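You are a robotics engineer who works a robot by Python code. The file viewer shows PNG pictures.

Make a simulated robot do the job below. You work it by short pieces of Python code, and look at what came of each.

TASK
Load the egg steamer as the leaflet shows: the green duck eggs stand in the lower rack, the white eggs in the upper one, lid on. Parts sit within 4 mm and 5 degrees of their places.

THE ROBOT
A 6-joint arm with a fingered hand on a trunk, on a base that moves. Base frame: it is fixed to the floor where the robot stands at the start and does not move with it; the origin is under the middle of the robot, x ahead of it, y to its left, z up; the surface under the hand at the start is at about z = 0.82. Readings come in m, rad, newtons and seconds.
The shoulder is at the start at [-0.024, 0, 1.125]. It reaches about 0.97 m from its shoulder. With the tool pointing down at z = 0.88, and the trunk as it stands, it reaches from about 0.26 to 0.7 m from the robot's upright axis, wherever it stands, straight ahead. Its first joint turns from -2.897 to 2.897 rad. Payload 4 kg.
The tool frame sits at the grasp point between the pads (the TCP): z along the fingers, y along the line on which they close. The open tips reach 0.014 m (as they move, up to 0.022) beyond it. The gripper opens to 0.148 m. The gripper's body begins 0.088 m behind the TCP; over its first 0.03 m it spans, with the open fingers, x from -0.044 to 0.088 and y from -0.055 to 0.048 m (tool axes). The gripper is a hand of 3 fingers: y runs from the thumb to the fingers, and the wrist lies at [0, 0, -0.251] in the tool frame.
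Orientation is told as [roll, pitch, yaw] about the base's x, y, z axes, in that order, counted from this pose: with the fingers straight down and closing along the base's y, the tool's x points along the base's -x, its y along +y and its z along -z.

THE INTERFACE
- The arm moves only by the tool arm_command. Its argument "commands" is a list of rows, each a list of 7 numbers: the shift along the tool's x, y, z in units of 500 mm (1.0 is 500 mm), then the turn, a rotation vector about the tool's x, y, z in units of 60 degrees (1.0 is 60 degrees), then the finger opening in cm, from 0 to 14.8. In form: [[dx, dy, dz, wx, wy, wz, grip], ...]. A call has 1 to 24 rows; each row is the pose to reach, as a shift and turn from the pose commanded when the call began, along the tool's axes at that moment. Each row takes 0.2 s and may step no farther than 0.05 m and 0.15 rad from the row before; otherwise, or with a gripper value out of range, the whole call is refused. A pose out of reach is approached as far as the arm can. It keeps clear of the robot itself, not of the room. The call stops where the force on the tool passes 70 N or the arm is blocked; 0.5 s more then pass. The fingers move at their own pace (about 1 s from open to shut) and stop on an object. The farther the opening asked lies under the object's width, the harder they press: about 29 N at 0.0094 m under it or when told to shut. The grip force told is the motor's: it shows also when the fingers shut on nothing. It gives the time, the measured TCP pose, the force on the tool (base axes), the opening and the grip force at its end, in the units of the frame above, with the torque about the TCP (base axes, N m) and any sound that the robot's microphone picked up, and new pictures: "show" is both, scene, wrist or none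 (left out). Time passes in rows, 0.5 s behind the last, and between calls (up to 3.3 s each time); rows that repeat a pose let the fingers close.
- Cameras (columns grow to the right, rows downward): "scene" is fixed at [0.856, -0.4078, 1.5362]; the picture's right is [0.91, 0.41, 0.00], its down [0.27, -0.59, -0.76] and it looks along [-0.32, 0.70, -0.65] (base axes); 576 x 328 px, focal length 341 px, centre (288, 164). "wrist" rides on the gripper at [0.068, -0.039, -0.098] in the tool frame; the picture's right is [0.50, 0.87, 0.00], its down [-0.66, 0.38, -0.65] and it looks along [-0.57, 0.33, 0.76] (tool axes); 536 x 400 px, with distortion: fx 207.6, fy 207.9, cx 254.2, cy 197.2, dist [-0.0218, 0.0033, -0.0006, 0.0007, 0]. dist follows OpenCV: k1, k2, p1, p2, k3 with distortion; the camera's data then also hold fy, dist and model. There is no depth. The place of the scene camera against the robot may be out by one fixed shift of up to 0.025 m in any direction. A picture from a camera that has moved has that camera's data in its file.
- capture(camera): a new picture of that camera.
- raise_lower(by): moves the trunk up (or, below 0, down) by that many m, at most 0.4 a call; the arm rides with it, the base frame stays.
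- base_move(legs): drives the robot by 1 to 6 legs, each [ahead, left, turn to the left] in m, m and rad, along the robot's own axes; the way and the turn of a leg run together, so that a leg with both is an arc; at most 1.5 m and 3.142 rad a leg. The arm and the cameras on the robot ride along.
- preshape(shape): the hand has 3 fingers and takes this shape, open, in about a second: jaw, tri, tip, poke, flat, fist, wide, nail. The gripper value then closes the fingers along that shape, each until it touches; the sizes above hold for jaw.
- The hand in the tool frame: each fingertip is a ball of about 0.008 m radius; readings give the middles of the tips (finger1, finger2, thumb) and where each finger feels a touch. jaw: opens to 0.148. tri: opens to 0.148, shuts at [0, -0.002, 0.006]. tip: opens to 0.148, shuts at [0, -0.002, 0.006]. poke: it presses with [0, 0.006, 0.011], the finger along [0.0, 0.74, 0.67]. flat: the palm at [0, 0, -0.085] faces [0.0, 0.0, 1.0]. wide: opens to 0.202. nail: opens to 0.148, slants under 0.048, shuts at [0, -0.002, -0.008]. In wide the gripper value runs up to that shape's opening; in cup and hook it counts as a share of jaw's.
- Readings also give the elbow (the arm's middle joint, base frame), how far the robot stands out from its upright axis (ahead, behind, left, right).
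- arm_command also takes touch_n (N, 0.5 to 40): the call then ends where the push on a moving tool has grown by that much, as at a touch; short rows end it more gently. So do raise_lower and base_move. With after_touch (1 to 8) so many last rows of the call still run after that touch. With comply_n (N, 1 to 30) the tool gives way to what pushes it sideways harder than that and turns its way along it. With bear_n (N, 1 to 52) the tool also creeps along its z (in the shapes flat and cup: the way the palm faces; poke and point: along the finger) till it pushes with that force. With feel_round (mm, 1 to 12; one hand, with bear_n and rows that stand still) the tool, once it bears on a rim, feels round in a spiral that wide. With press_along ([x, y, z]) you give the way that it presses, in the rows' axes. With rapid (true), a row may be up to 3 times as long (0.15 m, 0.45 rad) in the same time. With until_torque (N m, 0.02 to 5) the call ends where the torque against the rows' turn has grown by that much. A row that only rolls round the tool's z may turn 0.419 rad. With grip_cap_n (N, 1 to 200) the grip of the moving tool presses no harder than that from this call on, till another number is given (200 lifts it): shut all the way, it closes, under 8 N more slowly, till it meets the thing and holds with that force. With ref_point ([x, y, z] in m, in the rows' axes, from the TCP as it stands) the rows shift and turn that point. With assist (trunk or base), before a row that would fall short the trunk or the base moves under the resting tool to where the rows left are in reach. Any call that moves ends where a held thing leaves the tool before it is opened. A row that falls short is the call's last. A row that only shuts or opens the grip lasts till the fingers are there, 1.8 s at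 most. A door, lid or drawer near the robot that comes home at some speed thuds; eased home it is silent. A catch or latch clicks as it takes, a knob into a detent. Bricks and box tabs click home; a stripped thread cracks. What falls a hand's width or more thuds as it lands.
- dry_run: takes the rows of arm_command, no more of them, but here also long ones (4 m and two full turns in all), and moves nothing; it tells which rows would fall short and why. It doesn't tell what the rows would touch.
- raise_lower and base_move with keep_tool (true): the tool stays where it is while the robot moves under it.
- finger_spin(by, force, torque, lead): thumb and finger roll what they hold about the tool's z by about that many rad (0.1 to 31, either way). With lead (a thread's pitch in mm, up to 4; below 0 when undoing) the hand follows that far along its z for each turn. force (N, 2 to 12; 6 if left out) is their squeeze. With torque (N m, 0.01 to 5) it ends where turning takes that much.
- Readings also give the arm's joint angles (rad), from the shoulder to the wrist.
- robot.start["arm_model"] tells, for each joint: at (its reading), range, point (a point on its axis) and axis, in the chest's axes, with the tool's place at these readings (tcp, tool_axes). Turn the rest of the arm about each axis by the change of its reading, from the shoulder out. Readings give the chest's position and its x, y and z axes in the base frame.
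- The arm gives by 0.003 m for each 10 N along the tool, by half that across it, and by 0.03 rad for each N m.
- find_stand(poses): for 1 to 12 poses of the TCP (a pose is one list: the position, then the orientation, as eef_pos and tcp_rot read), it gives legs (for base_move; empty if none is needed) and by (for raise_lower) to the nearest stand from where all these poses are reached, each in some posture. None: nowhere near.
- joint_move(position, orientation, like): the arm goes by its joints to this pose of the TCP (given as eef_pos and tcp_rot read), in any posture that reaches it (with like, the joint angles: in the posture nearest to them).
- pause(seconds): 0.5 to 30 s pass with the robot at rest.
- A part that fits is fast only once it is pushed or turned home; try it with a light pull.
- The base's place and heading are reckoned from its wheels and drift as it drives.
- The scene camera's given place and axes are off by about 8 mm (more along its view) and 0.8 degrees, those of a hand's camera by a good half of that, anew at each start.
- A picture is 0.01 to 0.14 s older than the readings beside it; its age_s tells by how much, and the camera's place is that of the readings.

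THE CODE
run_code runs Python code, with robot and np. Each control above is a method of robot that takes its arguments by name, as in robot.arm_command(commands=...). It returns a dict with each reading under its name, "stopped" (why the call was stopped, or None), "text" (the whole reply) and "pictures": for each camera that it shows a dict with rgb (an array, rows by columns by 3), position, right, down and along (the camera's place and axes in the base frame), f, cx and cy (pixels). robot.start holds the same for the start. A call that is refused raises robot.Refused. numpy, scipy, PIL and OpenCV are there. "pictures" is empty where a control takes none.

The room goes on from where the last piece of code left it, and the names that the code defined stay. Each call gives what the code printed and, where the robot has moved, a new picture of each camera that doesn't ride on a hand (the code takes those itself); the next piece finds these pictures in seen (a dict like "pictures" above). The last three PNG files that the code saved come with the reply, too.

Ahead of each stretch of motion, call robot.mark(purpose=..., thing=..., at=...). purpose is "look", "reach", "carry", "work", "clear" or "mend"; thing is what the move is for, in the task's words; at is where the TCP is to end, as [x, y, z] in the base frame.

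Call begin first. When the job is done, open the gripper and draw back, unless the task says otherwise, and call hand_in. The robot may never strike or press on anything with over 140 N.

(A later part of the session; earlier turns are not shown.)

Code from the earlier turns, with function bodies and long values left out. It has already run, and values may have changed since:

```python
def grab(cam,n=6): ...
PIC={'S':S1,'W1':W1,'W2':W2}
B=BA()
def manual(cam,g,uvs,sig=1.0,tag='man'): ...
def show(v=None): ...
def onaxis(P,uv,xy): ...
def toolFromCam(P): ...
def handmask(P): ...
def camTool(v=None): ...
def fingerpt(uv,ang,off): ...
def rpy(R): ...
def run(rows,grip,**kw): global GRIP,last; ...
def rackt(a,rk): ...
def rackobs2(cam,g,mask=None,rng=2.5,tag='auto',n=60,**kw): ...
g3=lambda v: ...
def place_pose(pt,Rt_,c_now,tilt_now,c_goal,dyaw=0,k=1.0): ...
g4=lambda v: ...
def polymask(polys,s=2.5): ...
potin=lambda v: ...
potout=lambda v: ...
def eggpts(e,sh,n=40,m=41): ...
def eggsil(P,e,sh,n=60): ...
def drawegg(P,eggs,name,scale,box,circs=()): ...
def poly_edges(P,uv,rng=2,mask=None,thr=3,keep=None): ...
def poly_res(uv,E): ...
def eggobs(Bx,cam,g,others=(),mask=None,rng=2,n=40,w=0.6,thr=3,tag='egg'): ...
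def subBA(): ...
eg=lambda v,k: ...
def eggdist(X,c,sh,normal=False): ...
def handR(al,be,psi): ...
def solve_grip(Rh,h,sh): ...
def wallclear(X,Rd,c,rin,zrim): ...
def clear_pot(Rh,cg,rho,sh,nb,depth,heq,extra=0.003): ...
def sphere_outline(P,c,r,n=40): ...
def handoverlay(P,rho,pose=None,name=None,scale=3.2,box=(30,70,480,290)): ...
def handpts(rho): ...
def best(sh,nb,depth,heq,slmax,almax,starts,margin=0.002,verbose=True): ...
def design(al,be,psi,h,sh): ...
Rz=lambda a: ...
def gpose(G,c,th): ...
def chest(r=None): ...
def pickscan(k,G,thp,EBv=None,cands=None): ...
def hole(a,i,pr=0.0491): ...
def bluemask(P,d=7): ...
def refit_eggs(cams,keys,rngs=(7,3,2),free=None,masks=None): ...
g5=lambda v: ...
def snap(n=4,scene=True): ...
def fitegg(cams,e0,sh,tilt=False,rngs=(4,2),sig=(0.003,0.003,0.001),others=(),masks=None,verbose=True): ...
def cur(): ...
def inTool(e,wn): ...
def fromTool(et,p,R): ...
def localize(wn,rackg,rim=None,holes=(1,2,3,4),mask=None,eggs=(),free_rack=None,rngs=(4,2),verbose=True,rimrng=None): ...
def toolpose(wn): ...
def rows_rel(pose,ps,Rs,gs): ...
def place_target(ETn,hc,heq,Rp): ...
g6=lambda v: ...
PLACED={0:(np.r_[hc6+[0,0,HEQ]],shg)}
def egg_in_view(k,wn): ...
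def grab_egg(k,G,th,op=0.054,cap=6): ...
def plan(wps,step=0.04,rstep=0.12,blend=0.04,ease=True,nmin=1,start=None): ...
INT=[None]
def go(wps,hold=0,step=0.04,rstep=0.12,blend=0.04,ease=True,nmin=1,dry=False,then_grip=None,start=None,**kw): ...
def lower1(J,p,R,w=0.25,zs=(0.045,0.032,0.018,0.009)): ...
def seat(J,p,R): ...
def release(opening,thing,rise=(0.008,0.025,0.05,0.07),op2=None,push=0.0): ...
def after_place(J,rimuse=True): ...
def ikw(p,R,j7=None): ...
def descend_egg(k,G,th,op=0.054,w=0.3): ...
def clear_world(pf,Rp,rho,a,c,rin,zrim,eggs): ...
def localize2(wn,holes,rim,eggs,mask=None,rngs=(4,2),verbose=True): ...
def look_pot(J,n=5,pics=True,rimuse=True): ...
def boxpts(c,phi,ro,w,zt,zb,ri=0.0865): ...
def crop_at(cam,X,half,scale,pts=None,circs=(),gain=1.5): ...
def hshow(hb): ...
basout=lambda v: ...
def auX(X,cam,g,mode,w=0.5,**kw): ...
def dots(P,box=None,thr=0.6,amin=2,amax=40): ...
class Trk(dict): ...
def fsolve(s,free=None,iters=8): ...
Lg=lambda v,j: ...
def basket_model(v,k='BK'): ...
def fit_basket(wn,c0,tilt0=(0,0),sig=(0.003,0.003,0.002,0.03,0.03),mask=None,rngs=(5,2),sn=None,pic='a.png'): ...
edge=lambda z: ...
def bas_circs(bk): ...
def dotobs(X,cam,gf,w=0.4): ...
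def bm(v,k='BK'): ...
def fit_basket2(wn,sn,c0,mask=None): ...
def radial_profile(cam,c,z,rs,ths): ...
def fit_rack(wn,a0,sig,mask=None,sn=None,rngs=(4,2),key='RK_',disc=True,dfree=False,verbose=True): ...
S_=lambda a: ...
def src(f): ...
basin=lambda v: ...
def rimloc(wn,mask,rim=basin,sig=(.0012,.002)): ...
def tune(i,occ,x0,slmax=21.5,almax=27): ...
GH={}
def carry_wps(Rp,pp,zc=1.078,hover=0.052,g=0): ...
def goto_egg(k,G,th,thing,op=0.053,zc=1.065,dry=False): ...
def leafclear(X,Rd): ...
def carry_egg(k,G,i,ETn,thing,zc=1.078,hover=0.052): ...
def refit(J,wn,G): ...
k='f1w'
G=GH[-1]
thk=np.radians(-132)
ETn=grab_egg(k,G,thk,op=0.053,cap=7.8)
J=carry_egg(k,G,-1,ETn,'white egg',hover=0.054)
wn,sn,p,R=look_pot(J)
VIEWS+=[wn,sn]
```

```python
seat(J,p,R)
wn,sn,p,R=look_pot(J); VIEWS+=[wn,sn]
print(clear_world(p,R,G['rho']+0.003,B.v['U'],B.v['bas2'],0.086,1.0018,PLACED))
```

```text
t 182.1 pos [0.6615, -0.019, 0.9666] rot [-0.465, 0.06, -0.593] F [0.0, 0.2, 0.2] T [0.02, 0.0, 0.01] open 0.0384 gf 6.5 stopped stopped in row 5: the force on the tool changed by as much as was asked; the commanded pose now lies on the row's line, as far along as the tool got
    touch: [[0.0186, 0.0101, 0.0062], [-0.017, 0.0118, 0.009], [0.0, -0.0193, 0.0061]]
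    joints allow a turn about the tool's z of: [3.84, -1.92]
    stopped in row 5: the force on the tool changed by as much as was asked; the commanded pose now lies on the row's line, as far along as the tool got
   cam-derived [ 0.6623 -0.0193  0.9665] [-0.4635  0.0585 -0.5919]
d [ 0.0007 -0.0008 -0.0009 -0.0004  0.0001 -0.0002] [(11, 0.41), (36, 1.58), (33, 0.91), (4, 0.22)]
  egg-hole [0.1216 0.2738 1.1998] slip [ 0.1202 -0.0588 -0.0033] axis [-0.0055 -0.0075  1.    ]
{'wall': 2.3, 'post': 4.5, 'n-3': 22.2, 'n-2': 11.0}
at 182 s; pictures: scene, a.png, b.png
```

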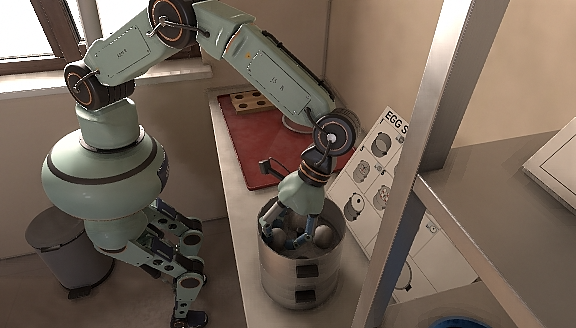

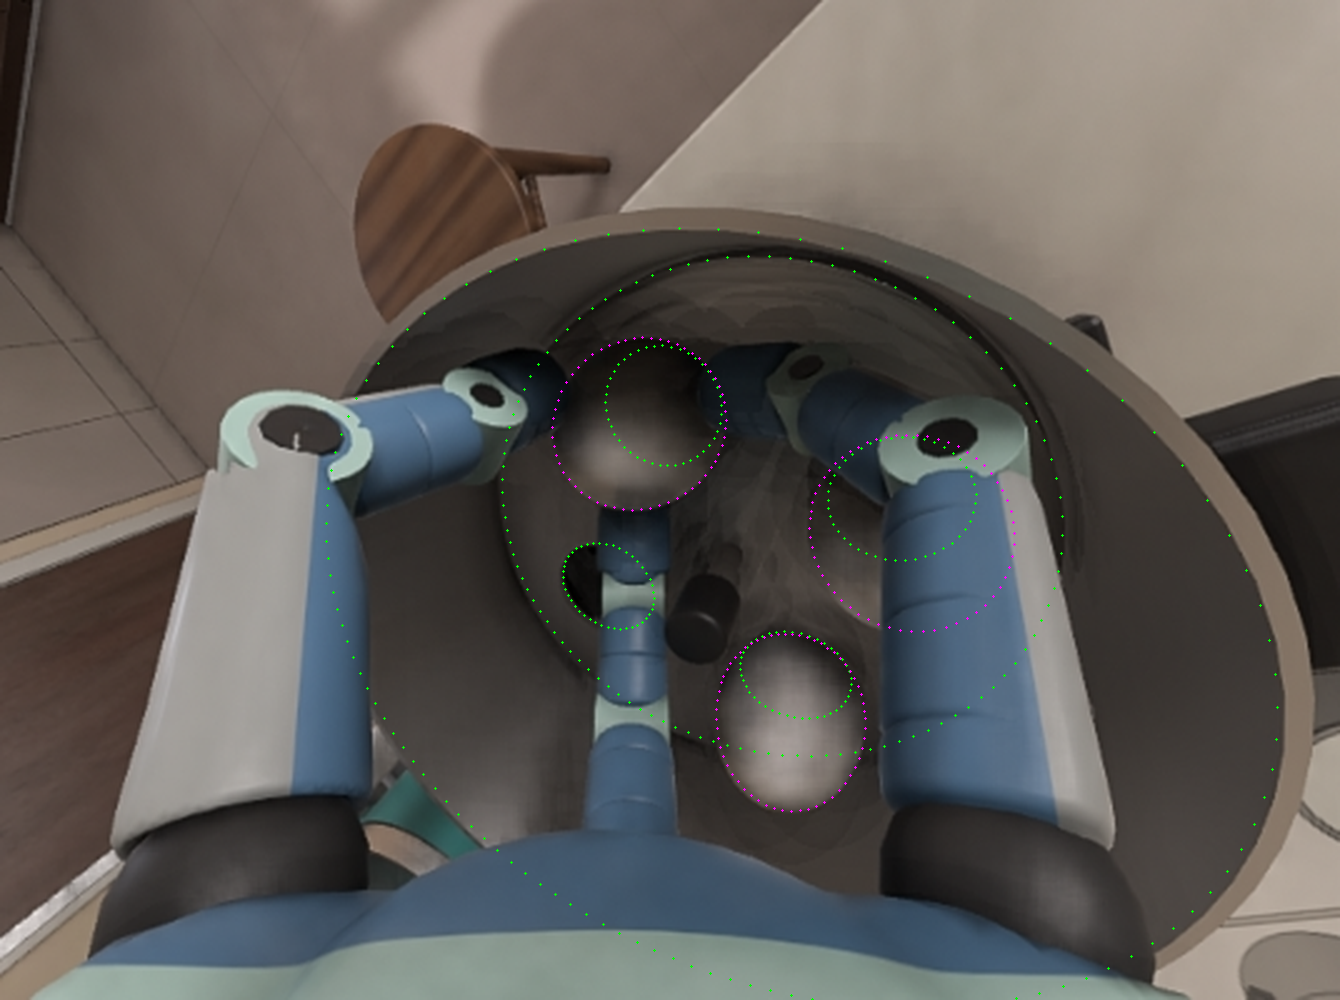

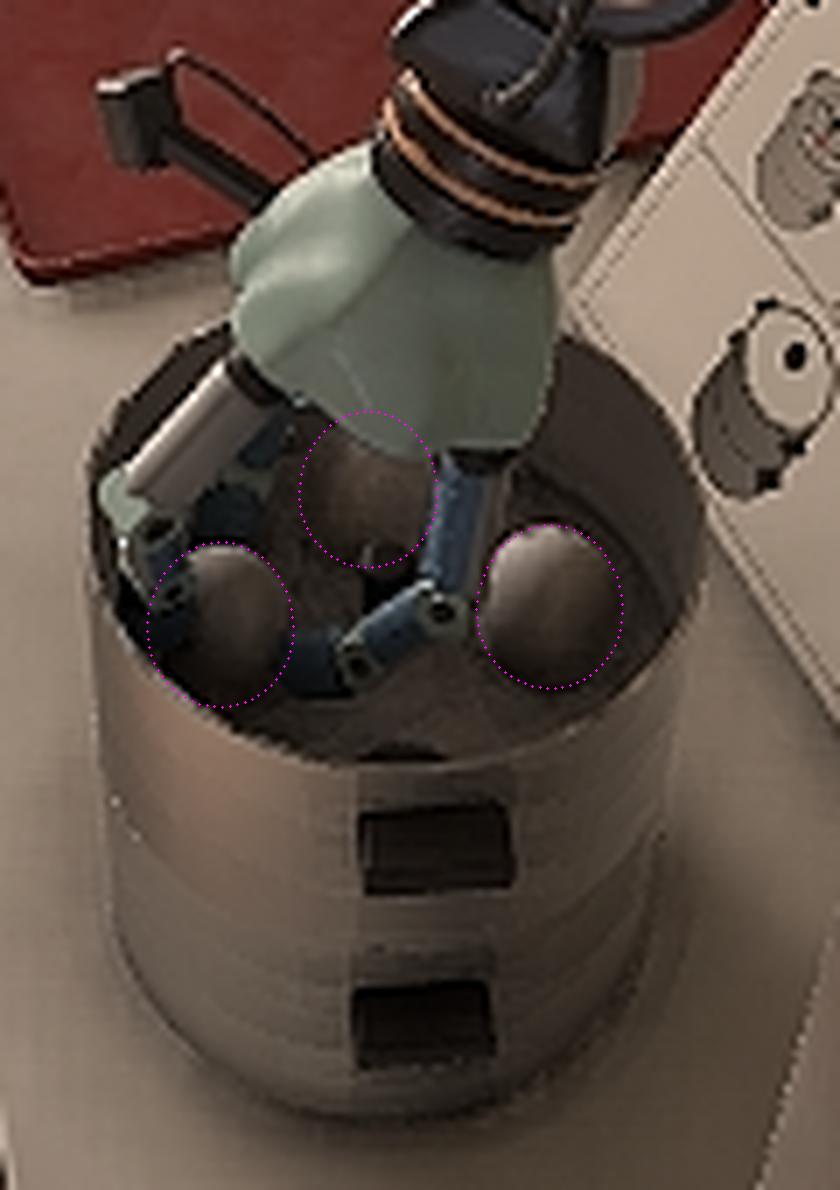

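```python
release(0.044,'white egg',rise=(0.008,0.025,0.055,0.085),op2=0.05,push=0.0008)
wn,sn=after_place(J); VIEWS+=[wn,sn]
GH[0]=tune(0,[-3,-2,-1],(22,160,60,13))
k='f3w'; G=GH[0]; thk=np.radians(-72)
goto_egg(k,G,thk,'white egg',dry=True)
```

```text
t 184.3 pos [0.6621, -0.0185, 1.0507] rot [-0.467, 0.061, -0.59] F [0.5, -0.1, -0.4] T [-0.03, 0.02, -0.02] open 0.0508 gf 0.1 stopped None
    joints allow a turn about the tool's z of: [4.014, -1.92]
   cam-derived [ 0.662  -0.0183  1.0512] [-0.4661  0.0608 -0.5903]
d [ 0.0008 -0.0007  0.002   0.0007  0.0003 -0.0003] [(7, 0.12), (43, 0.59)] [ 0.7     0.0015  0.9329 -1.0594  0.     -0.    ]
  rack off centre [-0.7696 -0.3818]
  egg -3 off [ 0.1  0.  -0.6] tilt [ 2.4 -3. ] +- [2.2 2.2]
  egg -2 off [-0.1  0.3  0.2] tilt [2.5 2.1] +- [5.8 5.5]
  egg -1 off [-0.2  0.5 -0.3] tilt [-0.8  1.7] +- [2.7 2.6]
0 [ 22.3 155.6  62.3  13.9] 0.0267 [21.5 21.5 10.2] {'wall': 1.8, 'post': 1.9, 'n-3': 12.1, 'n-2': 25.1, 'n-1': 1.8}
turn [ 2.4048 -6.0885 24.2804] [-0.59  1.1   0.    0.8  -0.16  1.51 -0.13]
[0.653 0.001 1.055] [ 0.7   0.67  0.    1.17 -0.29  1.49 -1.01] rim 0.03 wall 0.821 leaf 0.238
[0.636 0.035 1.062] [ 0.64  0.59  0.    1.27 -0.28  1.46 -0.97] rim 0.037 wall 0.781 leaf 0.232
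[0.615 0.078 1.065] [ 0.57  0.52  0.    1.38 -0.28  1.44 -0.91] rim 0.04 wall 0.731 leaf 0.221
[0.594 0.121 1.064] [ 0.48  0.47  0.    1.47 -0.27  1.41 -0.84] rim 9.0 wall 0.681 leaf 0.209
[0.573 0.165 1.059] [ 0.39  0.43  0.    1.53 -0.26  1.39 -0.77] rim 9.0 wall 0.631 leaf 0.194
[0.553 0.207 1.052] [ 0.29  0.41  0.    1.59 -0.25  1.37 -0.7 ] rim 9.0 wall 0.581 leaf 0.178
[0.532 0.25  1.044] [ 0.2   0.4   0.    1.62 -0.23  1.35 -0.63] rim 9.0 wall 0.531 leaf 0.168
[0.511 0.293 1.036] [ 0.1   0.4   0.    1.63 -0.22  1.34 -0.56] rim 9.0 wall 0.482 leaf 0.172
[0.491 0.336 1.029] [ 0.    0.42  0.    1.63 -0.21  1.34 -0.49] rim 9.0 wall 0.432 leaf 0.188
[0.47  0.378 1.021] [-0.09  0.45  0.    1.6  -0.2   1.34 -0.42] rim 9.0 wall 0.383 leaf 0.215
[0.449 0.421 1.013] [-0.19  0.49  0.    1.55 -0.19  1.35 -0.36] rim 9.0 wall 0.334 leaf 0.248
[0.429 0.464 1.006] [-0.27  0.54  0.    1.49 -0.18  1.37 -0.3 ] rim 9.0 wall 0.284 leaf 0.286
[0.408 0.507 0.998] [-0.35  0.6   0.    1.4  -0.17  1.4  -0.26] rim 9.0 wall 0.235 leaf 0.326
[0.387 0.549 0.99 ] [-0.42  0.68  0.    1.29 -0.17  1.44 -0.22] rim 9.0 wall 0.186 leaf 0.369
[0.366 0.592 0.982] [-0.49  0.76  0.    1.15 -0.16  1.5  -0.18] rim 9.0 wall 0.137 leaf 0.413
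[0.347 0.633 0.966] [-0.55  0.88  0.    0.98 -0.16  1.55 -0.16] rim 9.0 wall 0.091 leaf 0.456
[0.336 0.654 0.943] [-0.58  0.96  0.    0.88 -0.16  1.57 -0.14] rim 9.0 wall 0.067 leaf 0.479
[0.331 0.665 0.928] [-0.59  1.02  0.    0.82 -0.16  1.58 -0.14] rim 9.0 wall 0.055 leaf 0.489
[0.329 0.669 0.922] [-0.59  1.04  0.    0.79 -0.16  1.58 -0.14] rim 9.0 wall 0.051 leaf 0.492
19 every row is in reach
at 184 s; pictures: scene, a.png, b.png
```

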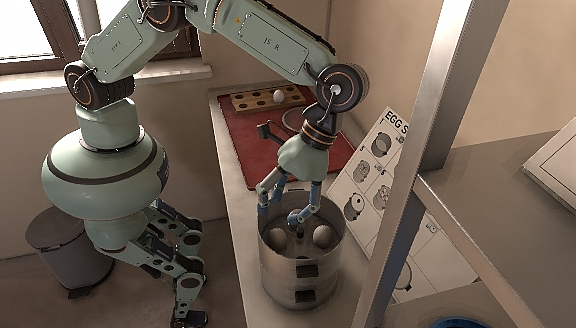

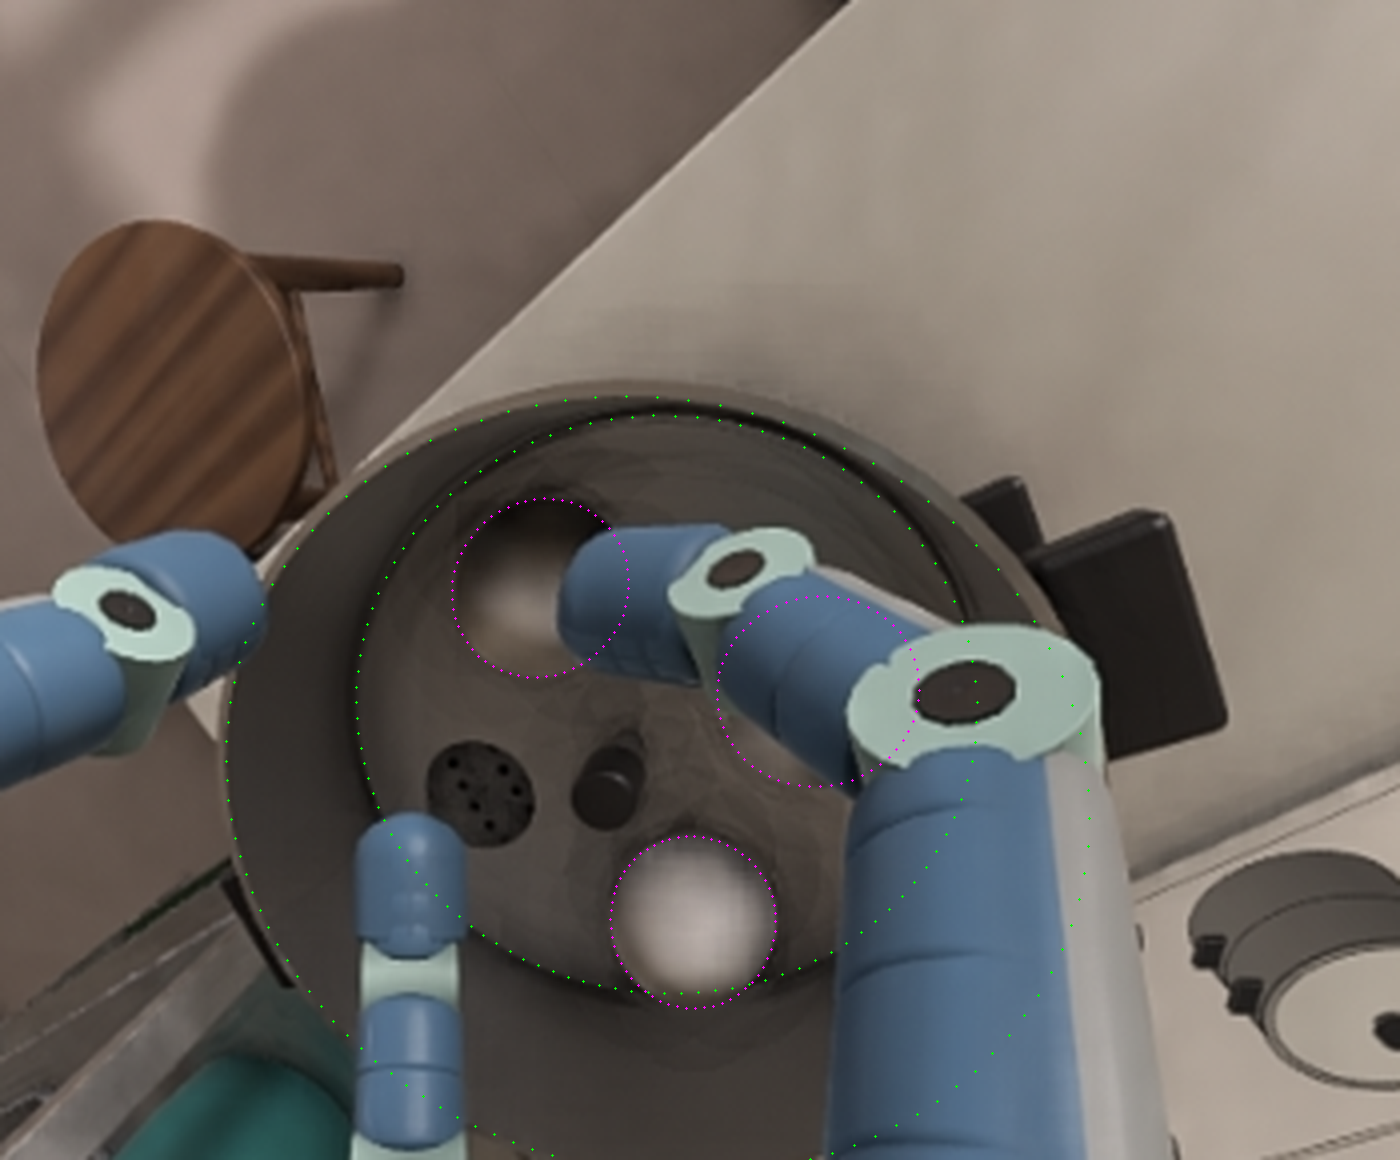

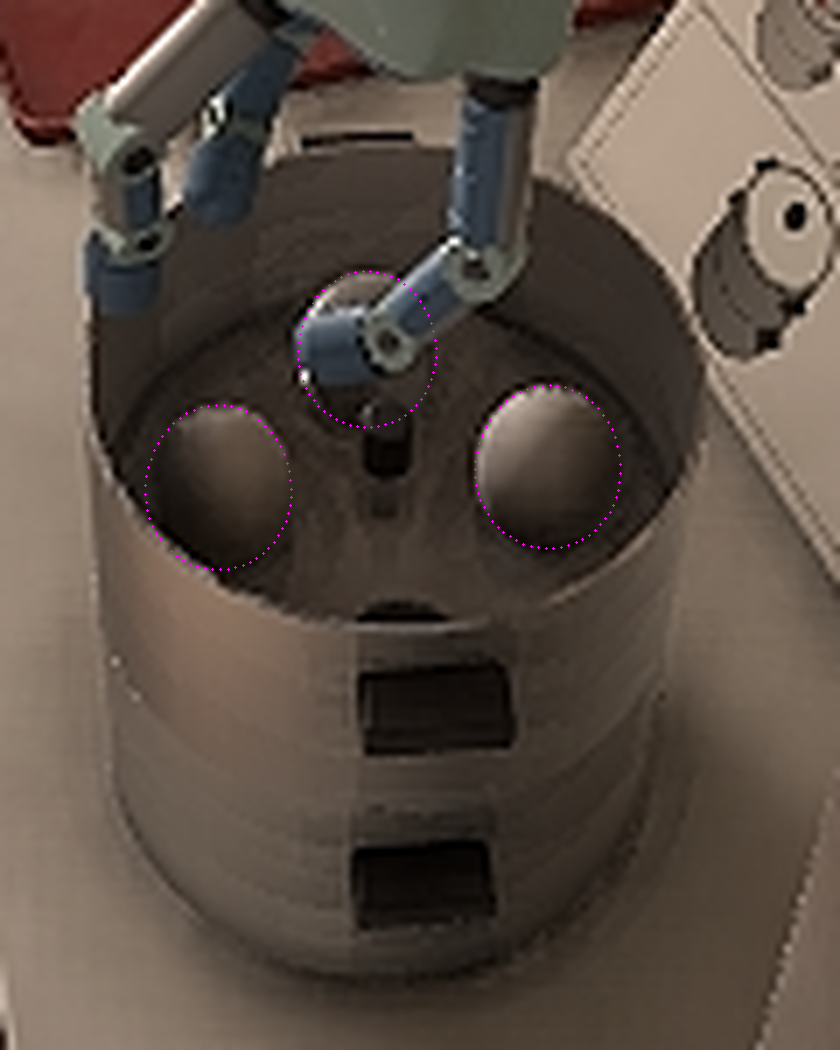

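```python
goto_egg(k,G,thk,'white egg')
ETn=grab_egg(k,G,thk,op=0.053,cap=7.8)
SCN=sn
```

```text
turn [ 2.4048 -6.0885 24.2804] [-0.59  1.1   0.    0.8  -0.16  1.51 -0.13]
19 every row is in reach
t 188.5 pos [0.3303, 0.6683, 0.9208] rot [-0.39, -0.024, -0.166] F [-0.5, -0.1, 0.6] T [-0.01, -0.04, -0.01] open 0.0537 gf 0.1 stopped None
    joints allow a turn about the tool's z of: [3.142, -2.793]
   cam-derived [0.3302 0.6681 0.921 ] [-0.3888 -0.0239 -0.1666]
[-0.59, 1.038, 0.0, 0.799, -0.159, 1.576, -0.133]
egg [ 0.3293  0.6647  0.8552  0.     -0.    ] +- [0.0002 0.0002 0.0005 0.0001 0.0001] [('W76', 45, 0.08)]
  vs model [ 0.43    1.327  -0.2581]
  move [ -0.2448   1.9863 -46.4738] vs intended [ 0.6748 -0.6594 -0.7843]
t 189.9 pos [0.3287, 0.6706, 0.871] rot [-0.386, -0.021, -0.17] F [0.1, -0.1, -0.4] T [0.01, -0.01, 0.0] open 0.0537 gf 0.1 stopped None
    joints allow a turn about the tool's z of: [3.142, -2.793]
   cam-derived [0.3282 0.6711 0.8716] [-0.386  -0.0216 -0.1681]
egg [ 0.3279  0.6646  0.8534 -0.      0.    ] +- [0.0002 0.0001 0.0003 0.0001 0.0001] [('W77', 57, 0.13)]
  to go [ 0.8058 -1.8995  0.6211] rot err [ 0.1397 -0.0336 -0.0962]
t 191.6 pos [0.3289, 0.6698, 0.8741] rot [-0.386, -0.021, -0.168] F [0.5, 0.4, 1.8] T [0.04, 0.0, -0.02] open 0.0361 gf 5.5 stopped None
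    mean force: [0.19, 0.06, 0.2]
    touch: [[0.0171, 0.0109, 0.0084], [-0.0183, 0.0085, 0.0082], [0.0005, -0.0192, 0.0066]]
    joints allow a turn about the tool's z of: [3.142, -2.793]
   cam-derived [0.3292 0.6701 0.8741] [-0.3854 -0.0221 -0.1664]
egg [0.3287 0.6655 0.8546 0.     0.    ] +- [0.0002 0.0001 0.0004 0.0001 0.0001] [('W78', 38, 0.11)]
egg [0.3287 0.6655 0.8544 0.0097 0.0181] +- [0.0002 0.0002 0.0006 0.0292 0.0347] [('W78', 37, 0.06)]
  in tool (array([0.0004, 0.0027, 0.02  ]), array([-0.0232, -0.3753, -0.9266])) design [0.0001 0.0025 0.02  ] tilt [0.5535 1.0394]
at 192 s; pictures: scene, a.png, b.png
```

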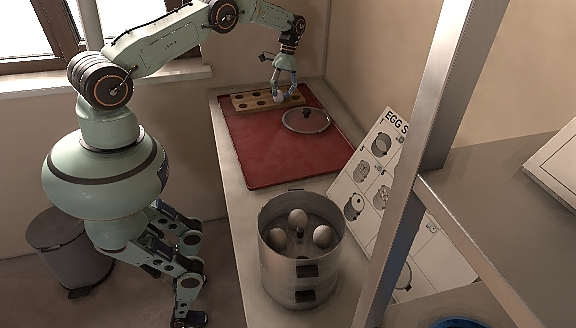

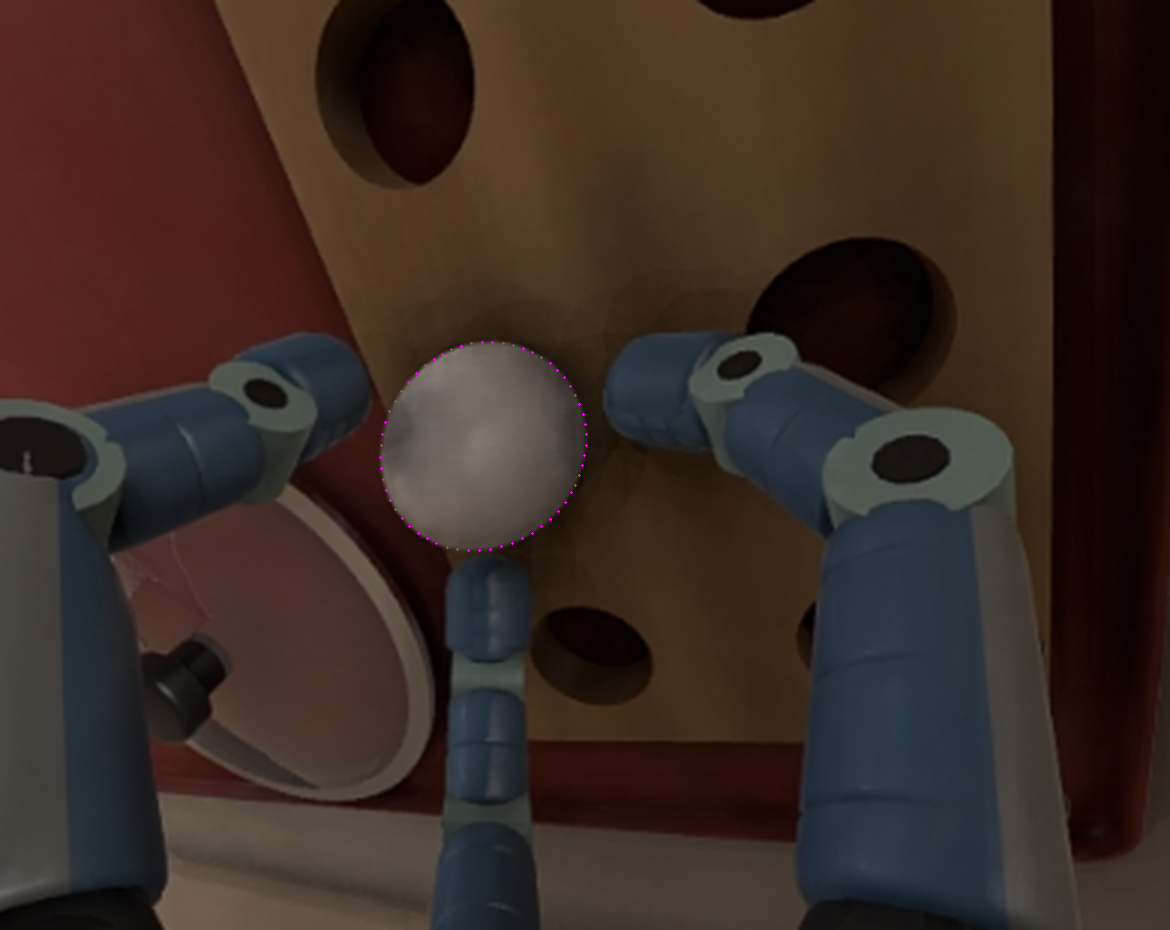

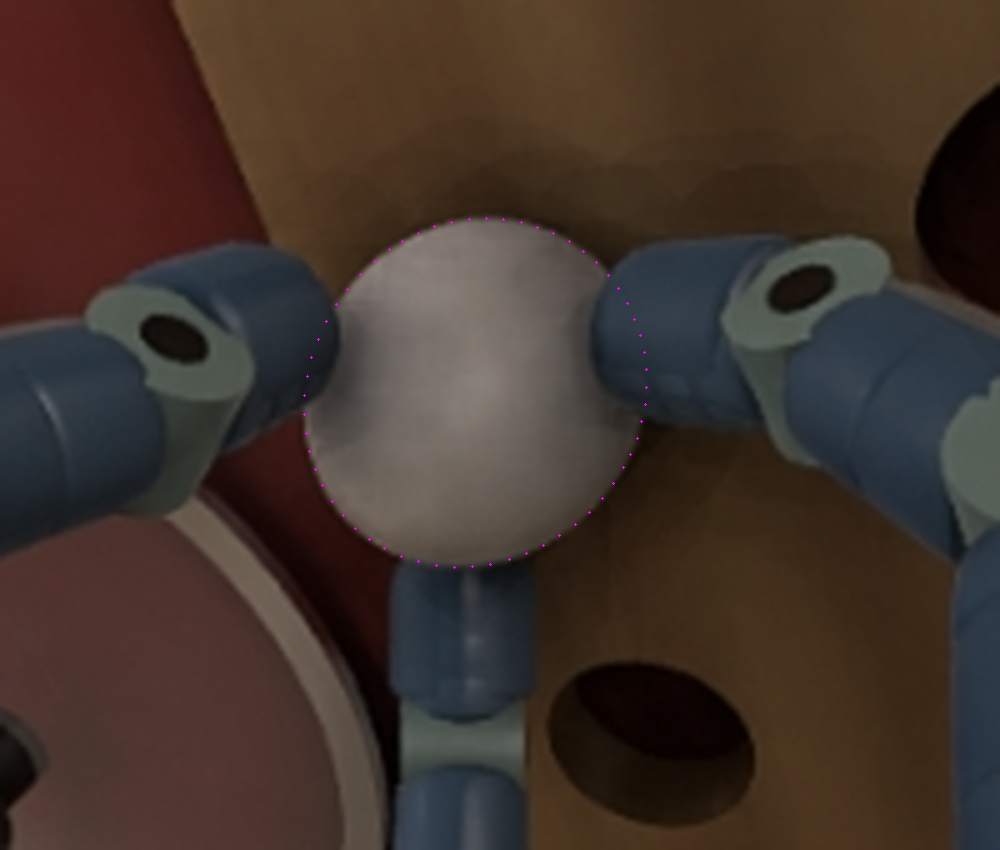

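```python
PIC['S3eggs']=grab('scene',16)
J=carry_egg(k,G,0,ETn,'white egg',hover=0.056)
wn,sn,p,R=look_pot(J); VIEWS+=[wn,sn]
print('vs intended',(p-INT[0])*1000)
```

```text
q place [ 0.74  0.73  0.    1.29 -0.36  0.97 -1.5 ] [{'wall': 4.1, 'post': 1.7, 'n-3': 13.8, 'n-2': 27.3, 'n-1': 4.9}, {'wall': 1.5, 'post': 2.8, 'n-3': 13.5, 'n-2': 26.3, 'n-1': 3.1}]
min rim/leaf/wall [0.0145 0.1603 0.0499] [0.0336 0.0602 0.0572 0.0265 0.0165 0.0145]
22 every row is in reach
t 196.5 pos [0.7287, -0.0367, 1.0248] rot [-0.396, -0.02, 0.036] F [0.7, 0.3, -1.0] T [-0.01, 0.02, 0.01] open 0.0367 gf 5.5 stopped None
    touch: [[0.0169, 0.0102, 0.0082], [-0.0176, 0.0095, 0.0081], [0.0004, -0.0187, 0.0061]]
    joints allow a turn about the tool's z of: [4.538, -1.396]
   cam-derived [ 0.7283 -0.0369  1.024 ] [-0.3962 -0.0203  0.0365]
d [ 0.0004  0.0005  0.0009 -0.0004  0.0003 -0.0002] [(12, 0.1), (43, 0.71), (21, 0.4), (19, 0.7), (38, 0.61)]
  egg-hole [ 4.3418 -0.8934 55.3995] slip [-0.2161 -0.5999 -0.1287] axis [0.0021 0.0114 0.9999]
vs intended [ 4.5529 -0.1436 -0.511 ]
at 196 s; pictures: scene, a.png, b.png
```

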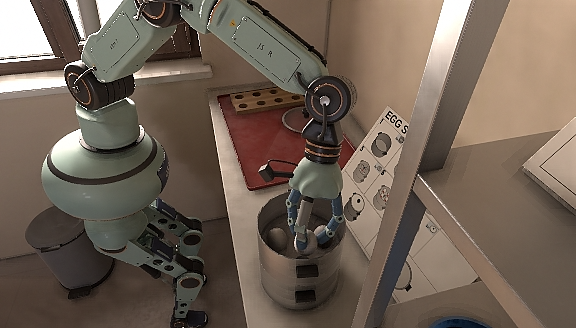

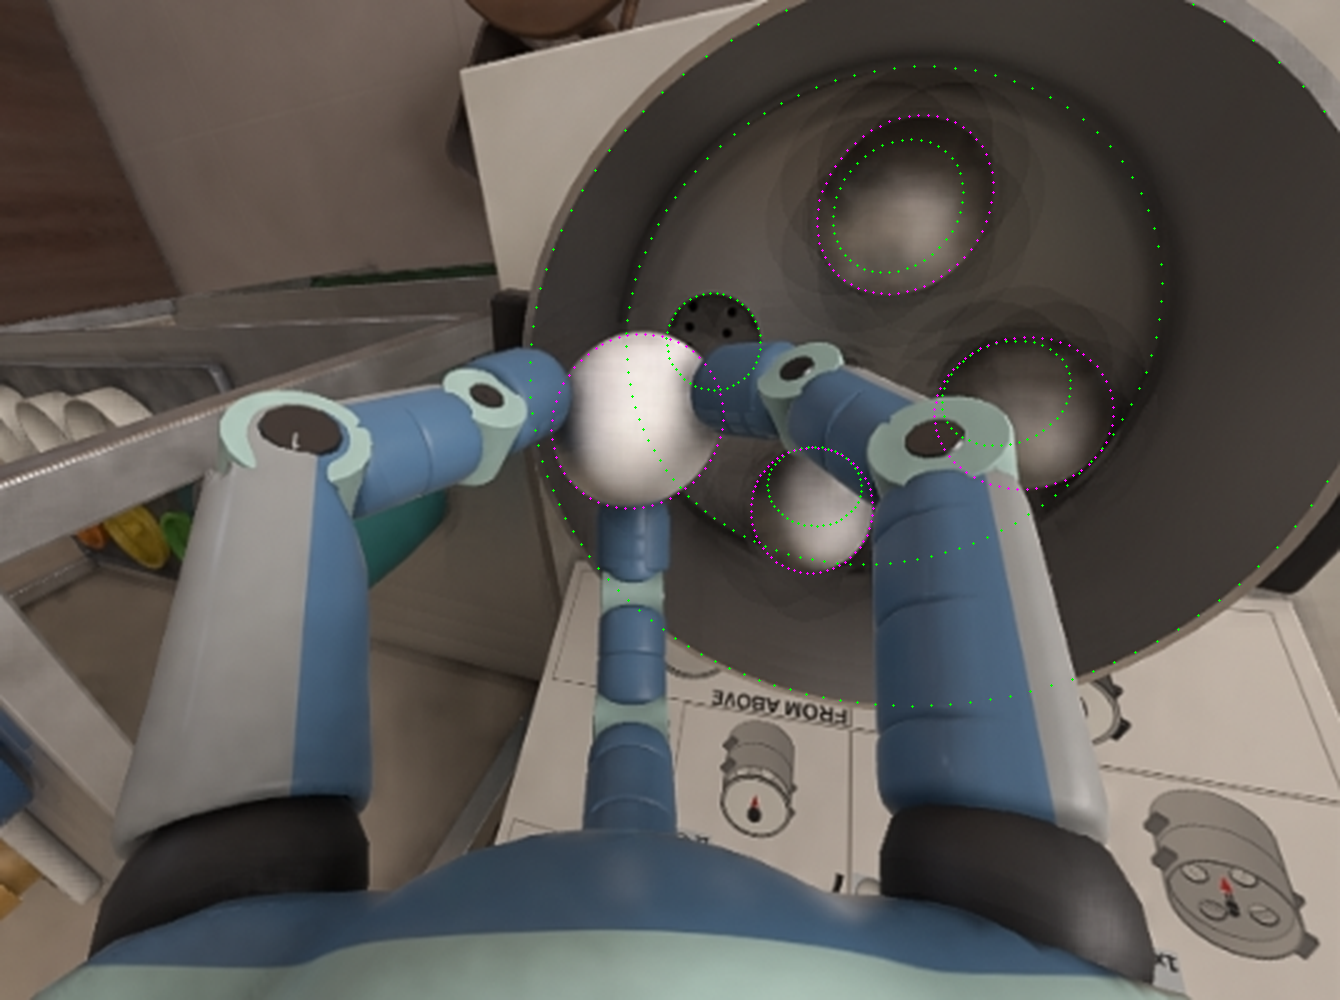

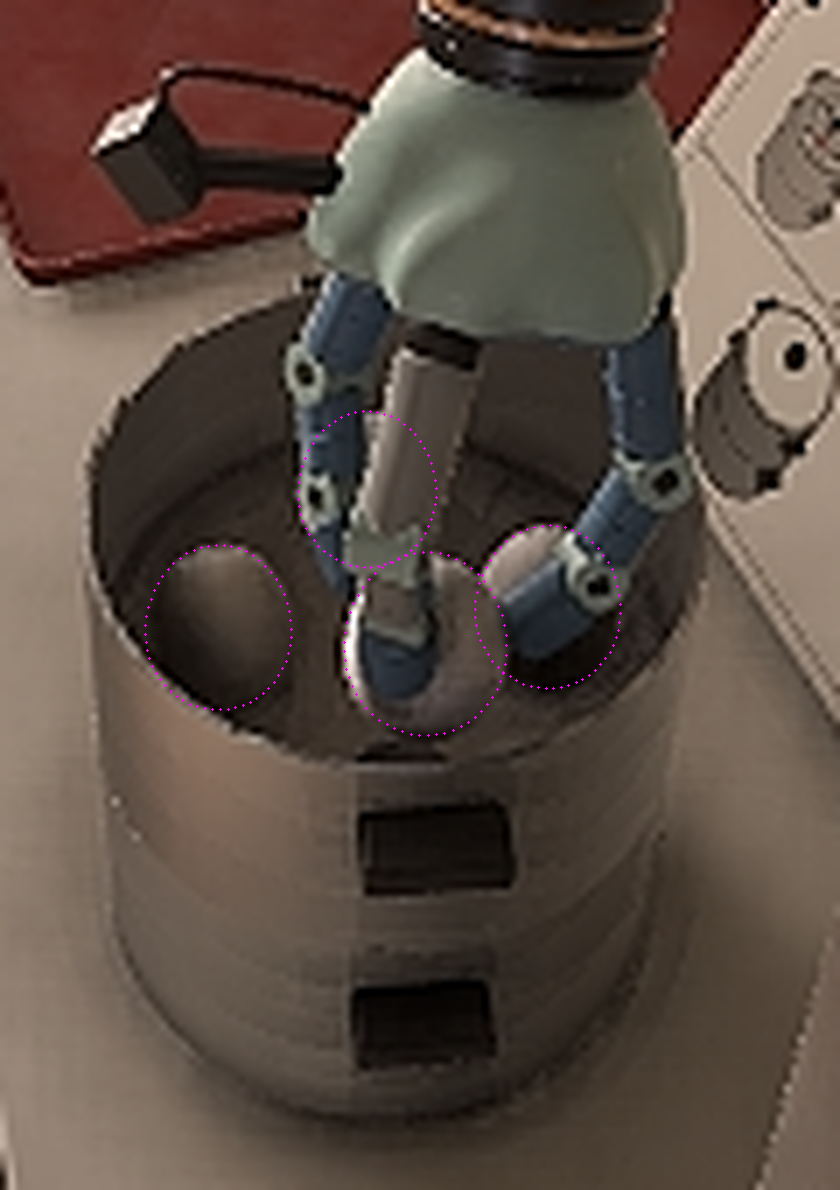

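```python
refit(J,wn,G)
lower1(J,p,R,w=0.15,zs=(0.05,0.038,0.024,0.015,0.013))
wn,sn,p,R=look_pot(J); VIEWS+=[wn,sn]
print(clear_world(p,R,G['rho'],B.v['U'],B.v['bas2'],0.086,1.0018,PLACED))
```

```text
egg [ 0.7285 -0.0423  1.0025 -0.0302  0.0351] +- [0.0003 0.0001 0.0006 0.0376 0.0358] [('W79', 32, 0.1)]
ET [0.0007 0.0022 0.0203] tilt [-1.728   2.0135] [2.1531 2.0514] [{'wall': 4.6, 'post': 1.1, 'n-3': 13.5, 'n-2': 26.9, 'n-1': 5.3}, {'wall': 2.0, 'post': 2.3, 'n-3': 13.1, 'n-2': 25.9, 'n-1': 3.5}]
t 198.0 pos [0.7252, -0.036, 0.983] rot [-0.385, -0.023, 0.034] F [-0.4, 0.3, -0.9] T [0.0, -0.03, -0.03] open 0.0367 gf 5.7 stopped None
    touch: [[0.0174, 0.0104, 0.0089], [-0.0183, 0.0104, 0.0085], [0.0007, -0.0195, 0.0062]]
    joints allow a turn about the tool's z of: [4.538, -1.396]
   cam-derived [ 0.7246 -0.0352  0.9831] [-0.3858 -0.0232  0.0349]
d [-0.0009 -0.0004  0.0003 -0.0002 -0.0002 -0.0005] [(4, 0.07), (31, 0.38), (35, 0.58), (14, 0.64), (37, 0.76)]
  egg-hole [ 0.6969  0.3993 15.5209] slip [ 0.3222 -0.0036 -0.2878] axis [-0.0006  0.0021  1.    ]
{'wall': 4.8, 'post': 4.2, 'n-3': 20.8, 'n-2': 35.7, 'n-1': 13.9}
at 198 s; pictures: scene, a.png, b.png
```

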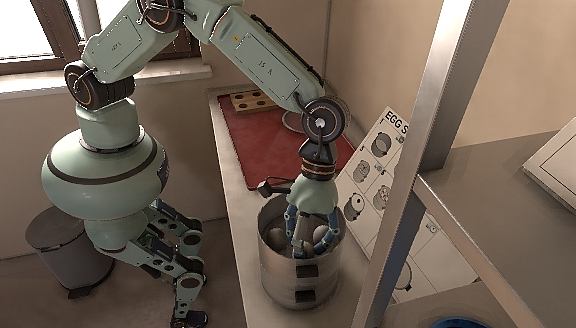

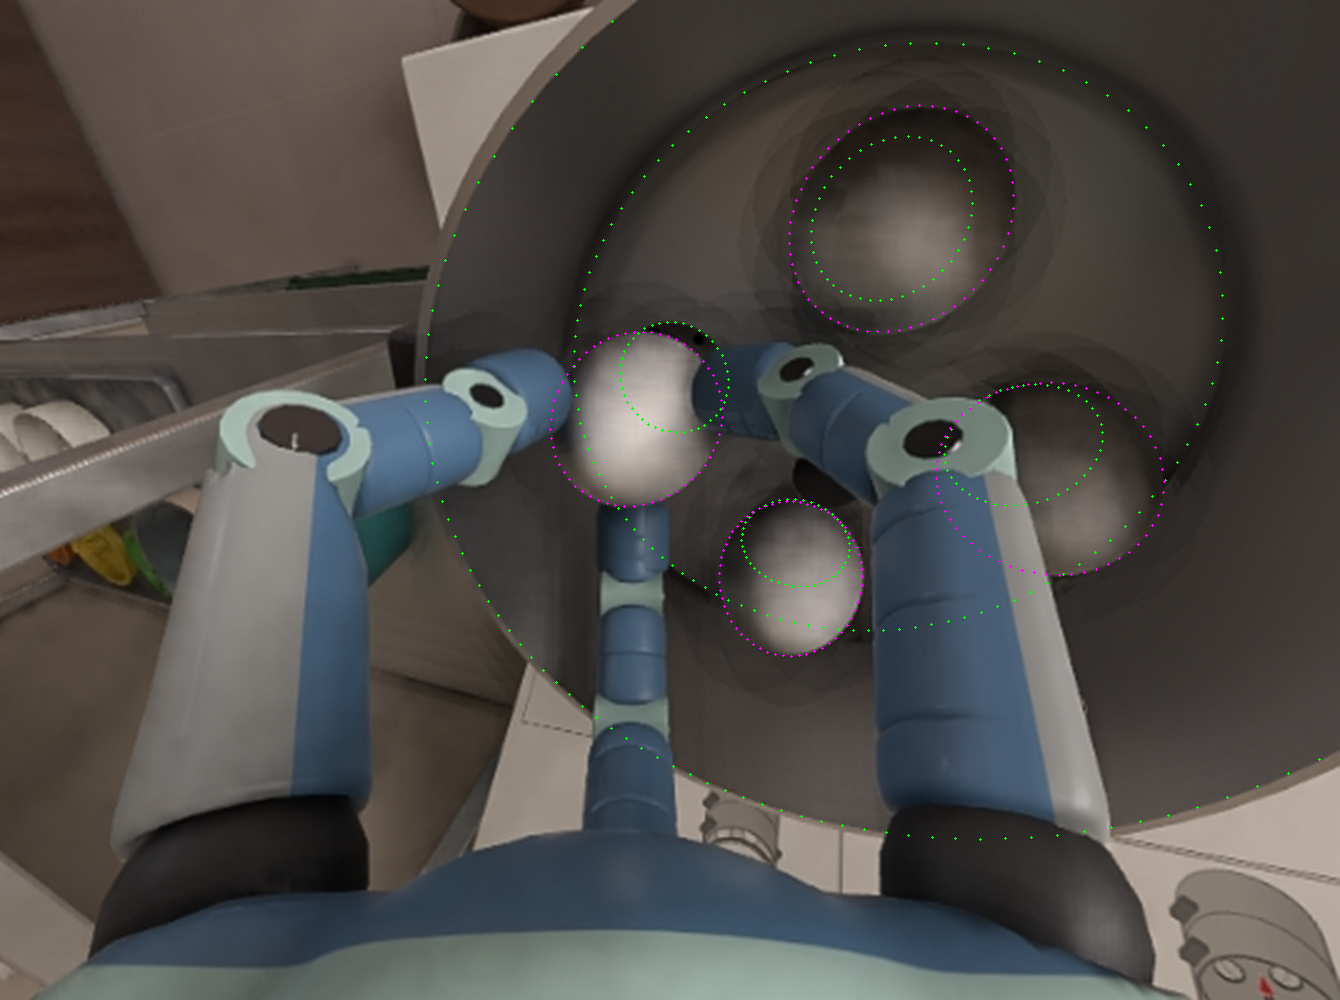

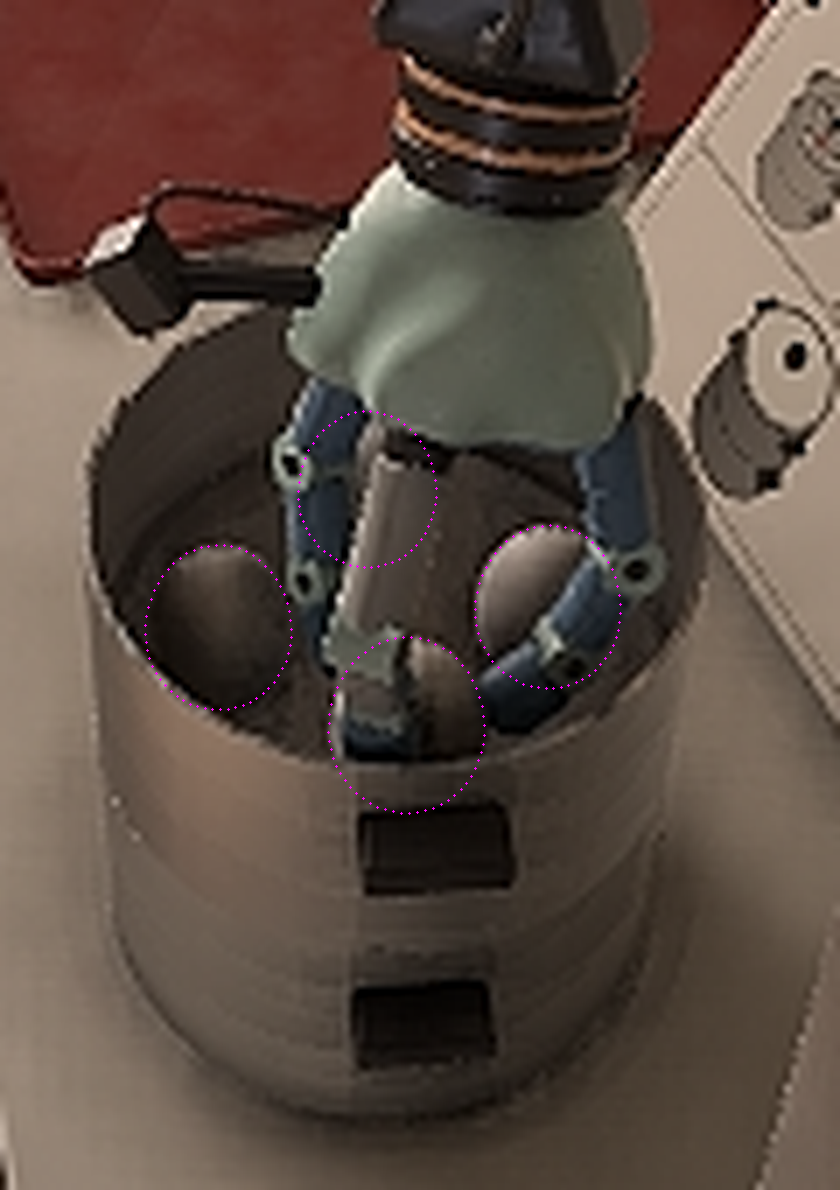

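```python
bestc=None
for dz in np.arange(-3,3.1,0.5):
    Rp=Rz(np.radians(dz))@J['Rp']; pf=place_target(J['ET'],J['hc'],J['heq']+0.0003,Rp)
    c=[clear_world(pf,Rp,G['rho']+ex,B.v['U'],B.v['bas2'],0.086,1.0018,PLACED) for ex in (0,0.003)]
    m=min(c[0]['post'],c[1]['n-1']-0.8); print(dz,c[0]['post'],c[1]['n-1'],c[1]['wall'])
    if bestc is None or m>bestc[0]: bestc=(m,dz,Rp,pf)
print(bestc[:2]); J['Rp'],J['pf']=bestc[2],bestc[3]
ps=[J['pf']+[0,0,z] for z in (0.0115,0.008,0.005,0.0025,0.0005,-0.0015,-0.0035)]
run(rows_rel((p,R),ps,[J['Rp']]*len(ps),[0]*len(ps)),0,touch_n=2)
wn,sn,p,R=look_pot(J); VIEWS+=[wn,sn]
print([clear_world(p,R,G['rho']+ex,B.v['U'],B.v['bas2'],0.086,1.0018,PLACED) for ex in (0,0.003)])
```

```text
-3.0 -1.4 5.6 2.4
-2.5 -1.0 5.3 2.3
-2.0 -0.5 4.9 2.3
-1.5 -0.1 4.6 2.2
-1.0 0.3 4.3 2.1
-0.5 0.7 3.9 2.0
0.0 1.1 3.6 2.0
0.5 1.6 3.3 1.9
1.0 2.0 3.0 1.8
1.5 2.4 2.7 1.8
2.0 2.8 2.4 1.7
2.5 3.3 2.0 1.6
3.0 3.7 1.7 1.6
(2.0, np.float64(1.0))
t 199.9 pos [0.7238, -0.0354, 0.9685] rot [-0.389, -0.015, 0.043] F [-1.1, 0.8, -0.4] T [0.06, 0.02, -0.01] open 0.0372 gf 5.5 stopped stopped in row 7: the force on the tool changed by as much as was asked; the commanded pose now lies on the row's line, as far along as the tool got
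    touch: [[0.0159, 0.0096, 0.0068], [-0.0174, 0.009, 0.0076], [-0.0002, -0.0198, 0.0057]]
    joints allow a turn about the tool's z of: [4.538, -1.396]
    stopped in row 7: the force on the tool changed by as much as was asked; the commanded pose now lies on the row's line, as far along as the tool got
   cam-derived [ 0.7242 -0.0354  0.9688] [-0.3889 -0.015   0.0433]
d [ 0.0011 -0.0013  0.      0.      0.0008 -0.0007] [(25, 1.0), (33, 0.64), (16, 0.43), (34, 0.72)]
  egg-hole [-0.205   0.2449  0.4837] slip [ 0.7711 -0.2476 -0.2345] axis [0.0085 0.0042 1.    ]
[{'wall': 5.3, 'post': 2.0, 'n-3': 12.4, 'n-2': 27.4, 'n-1': 4.7}, {'wall': 2.6, 'post': 3.2, 'n-3': 12.0, 'n-2': 26.3, 'n-1': 3.0}]
at 200 s; pictures: scene, a.png, b.png
```

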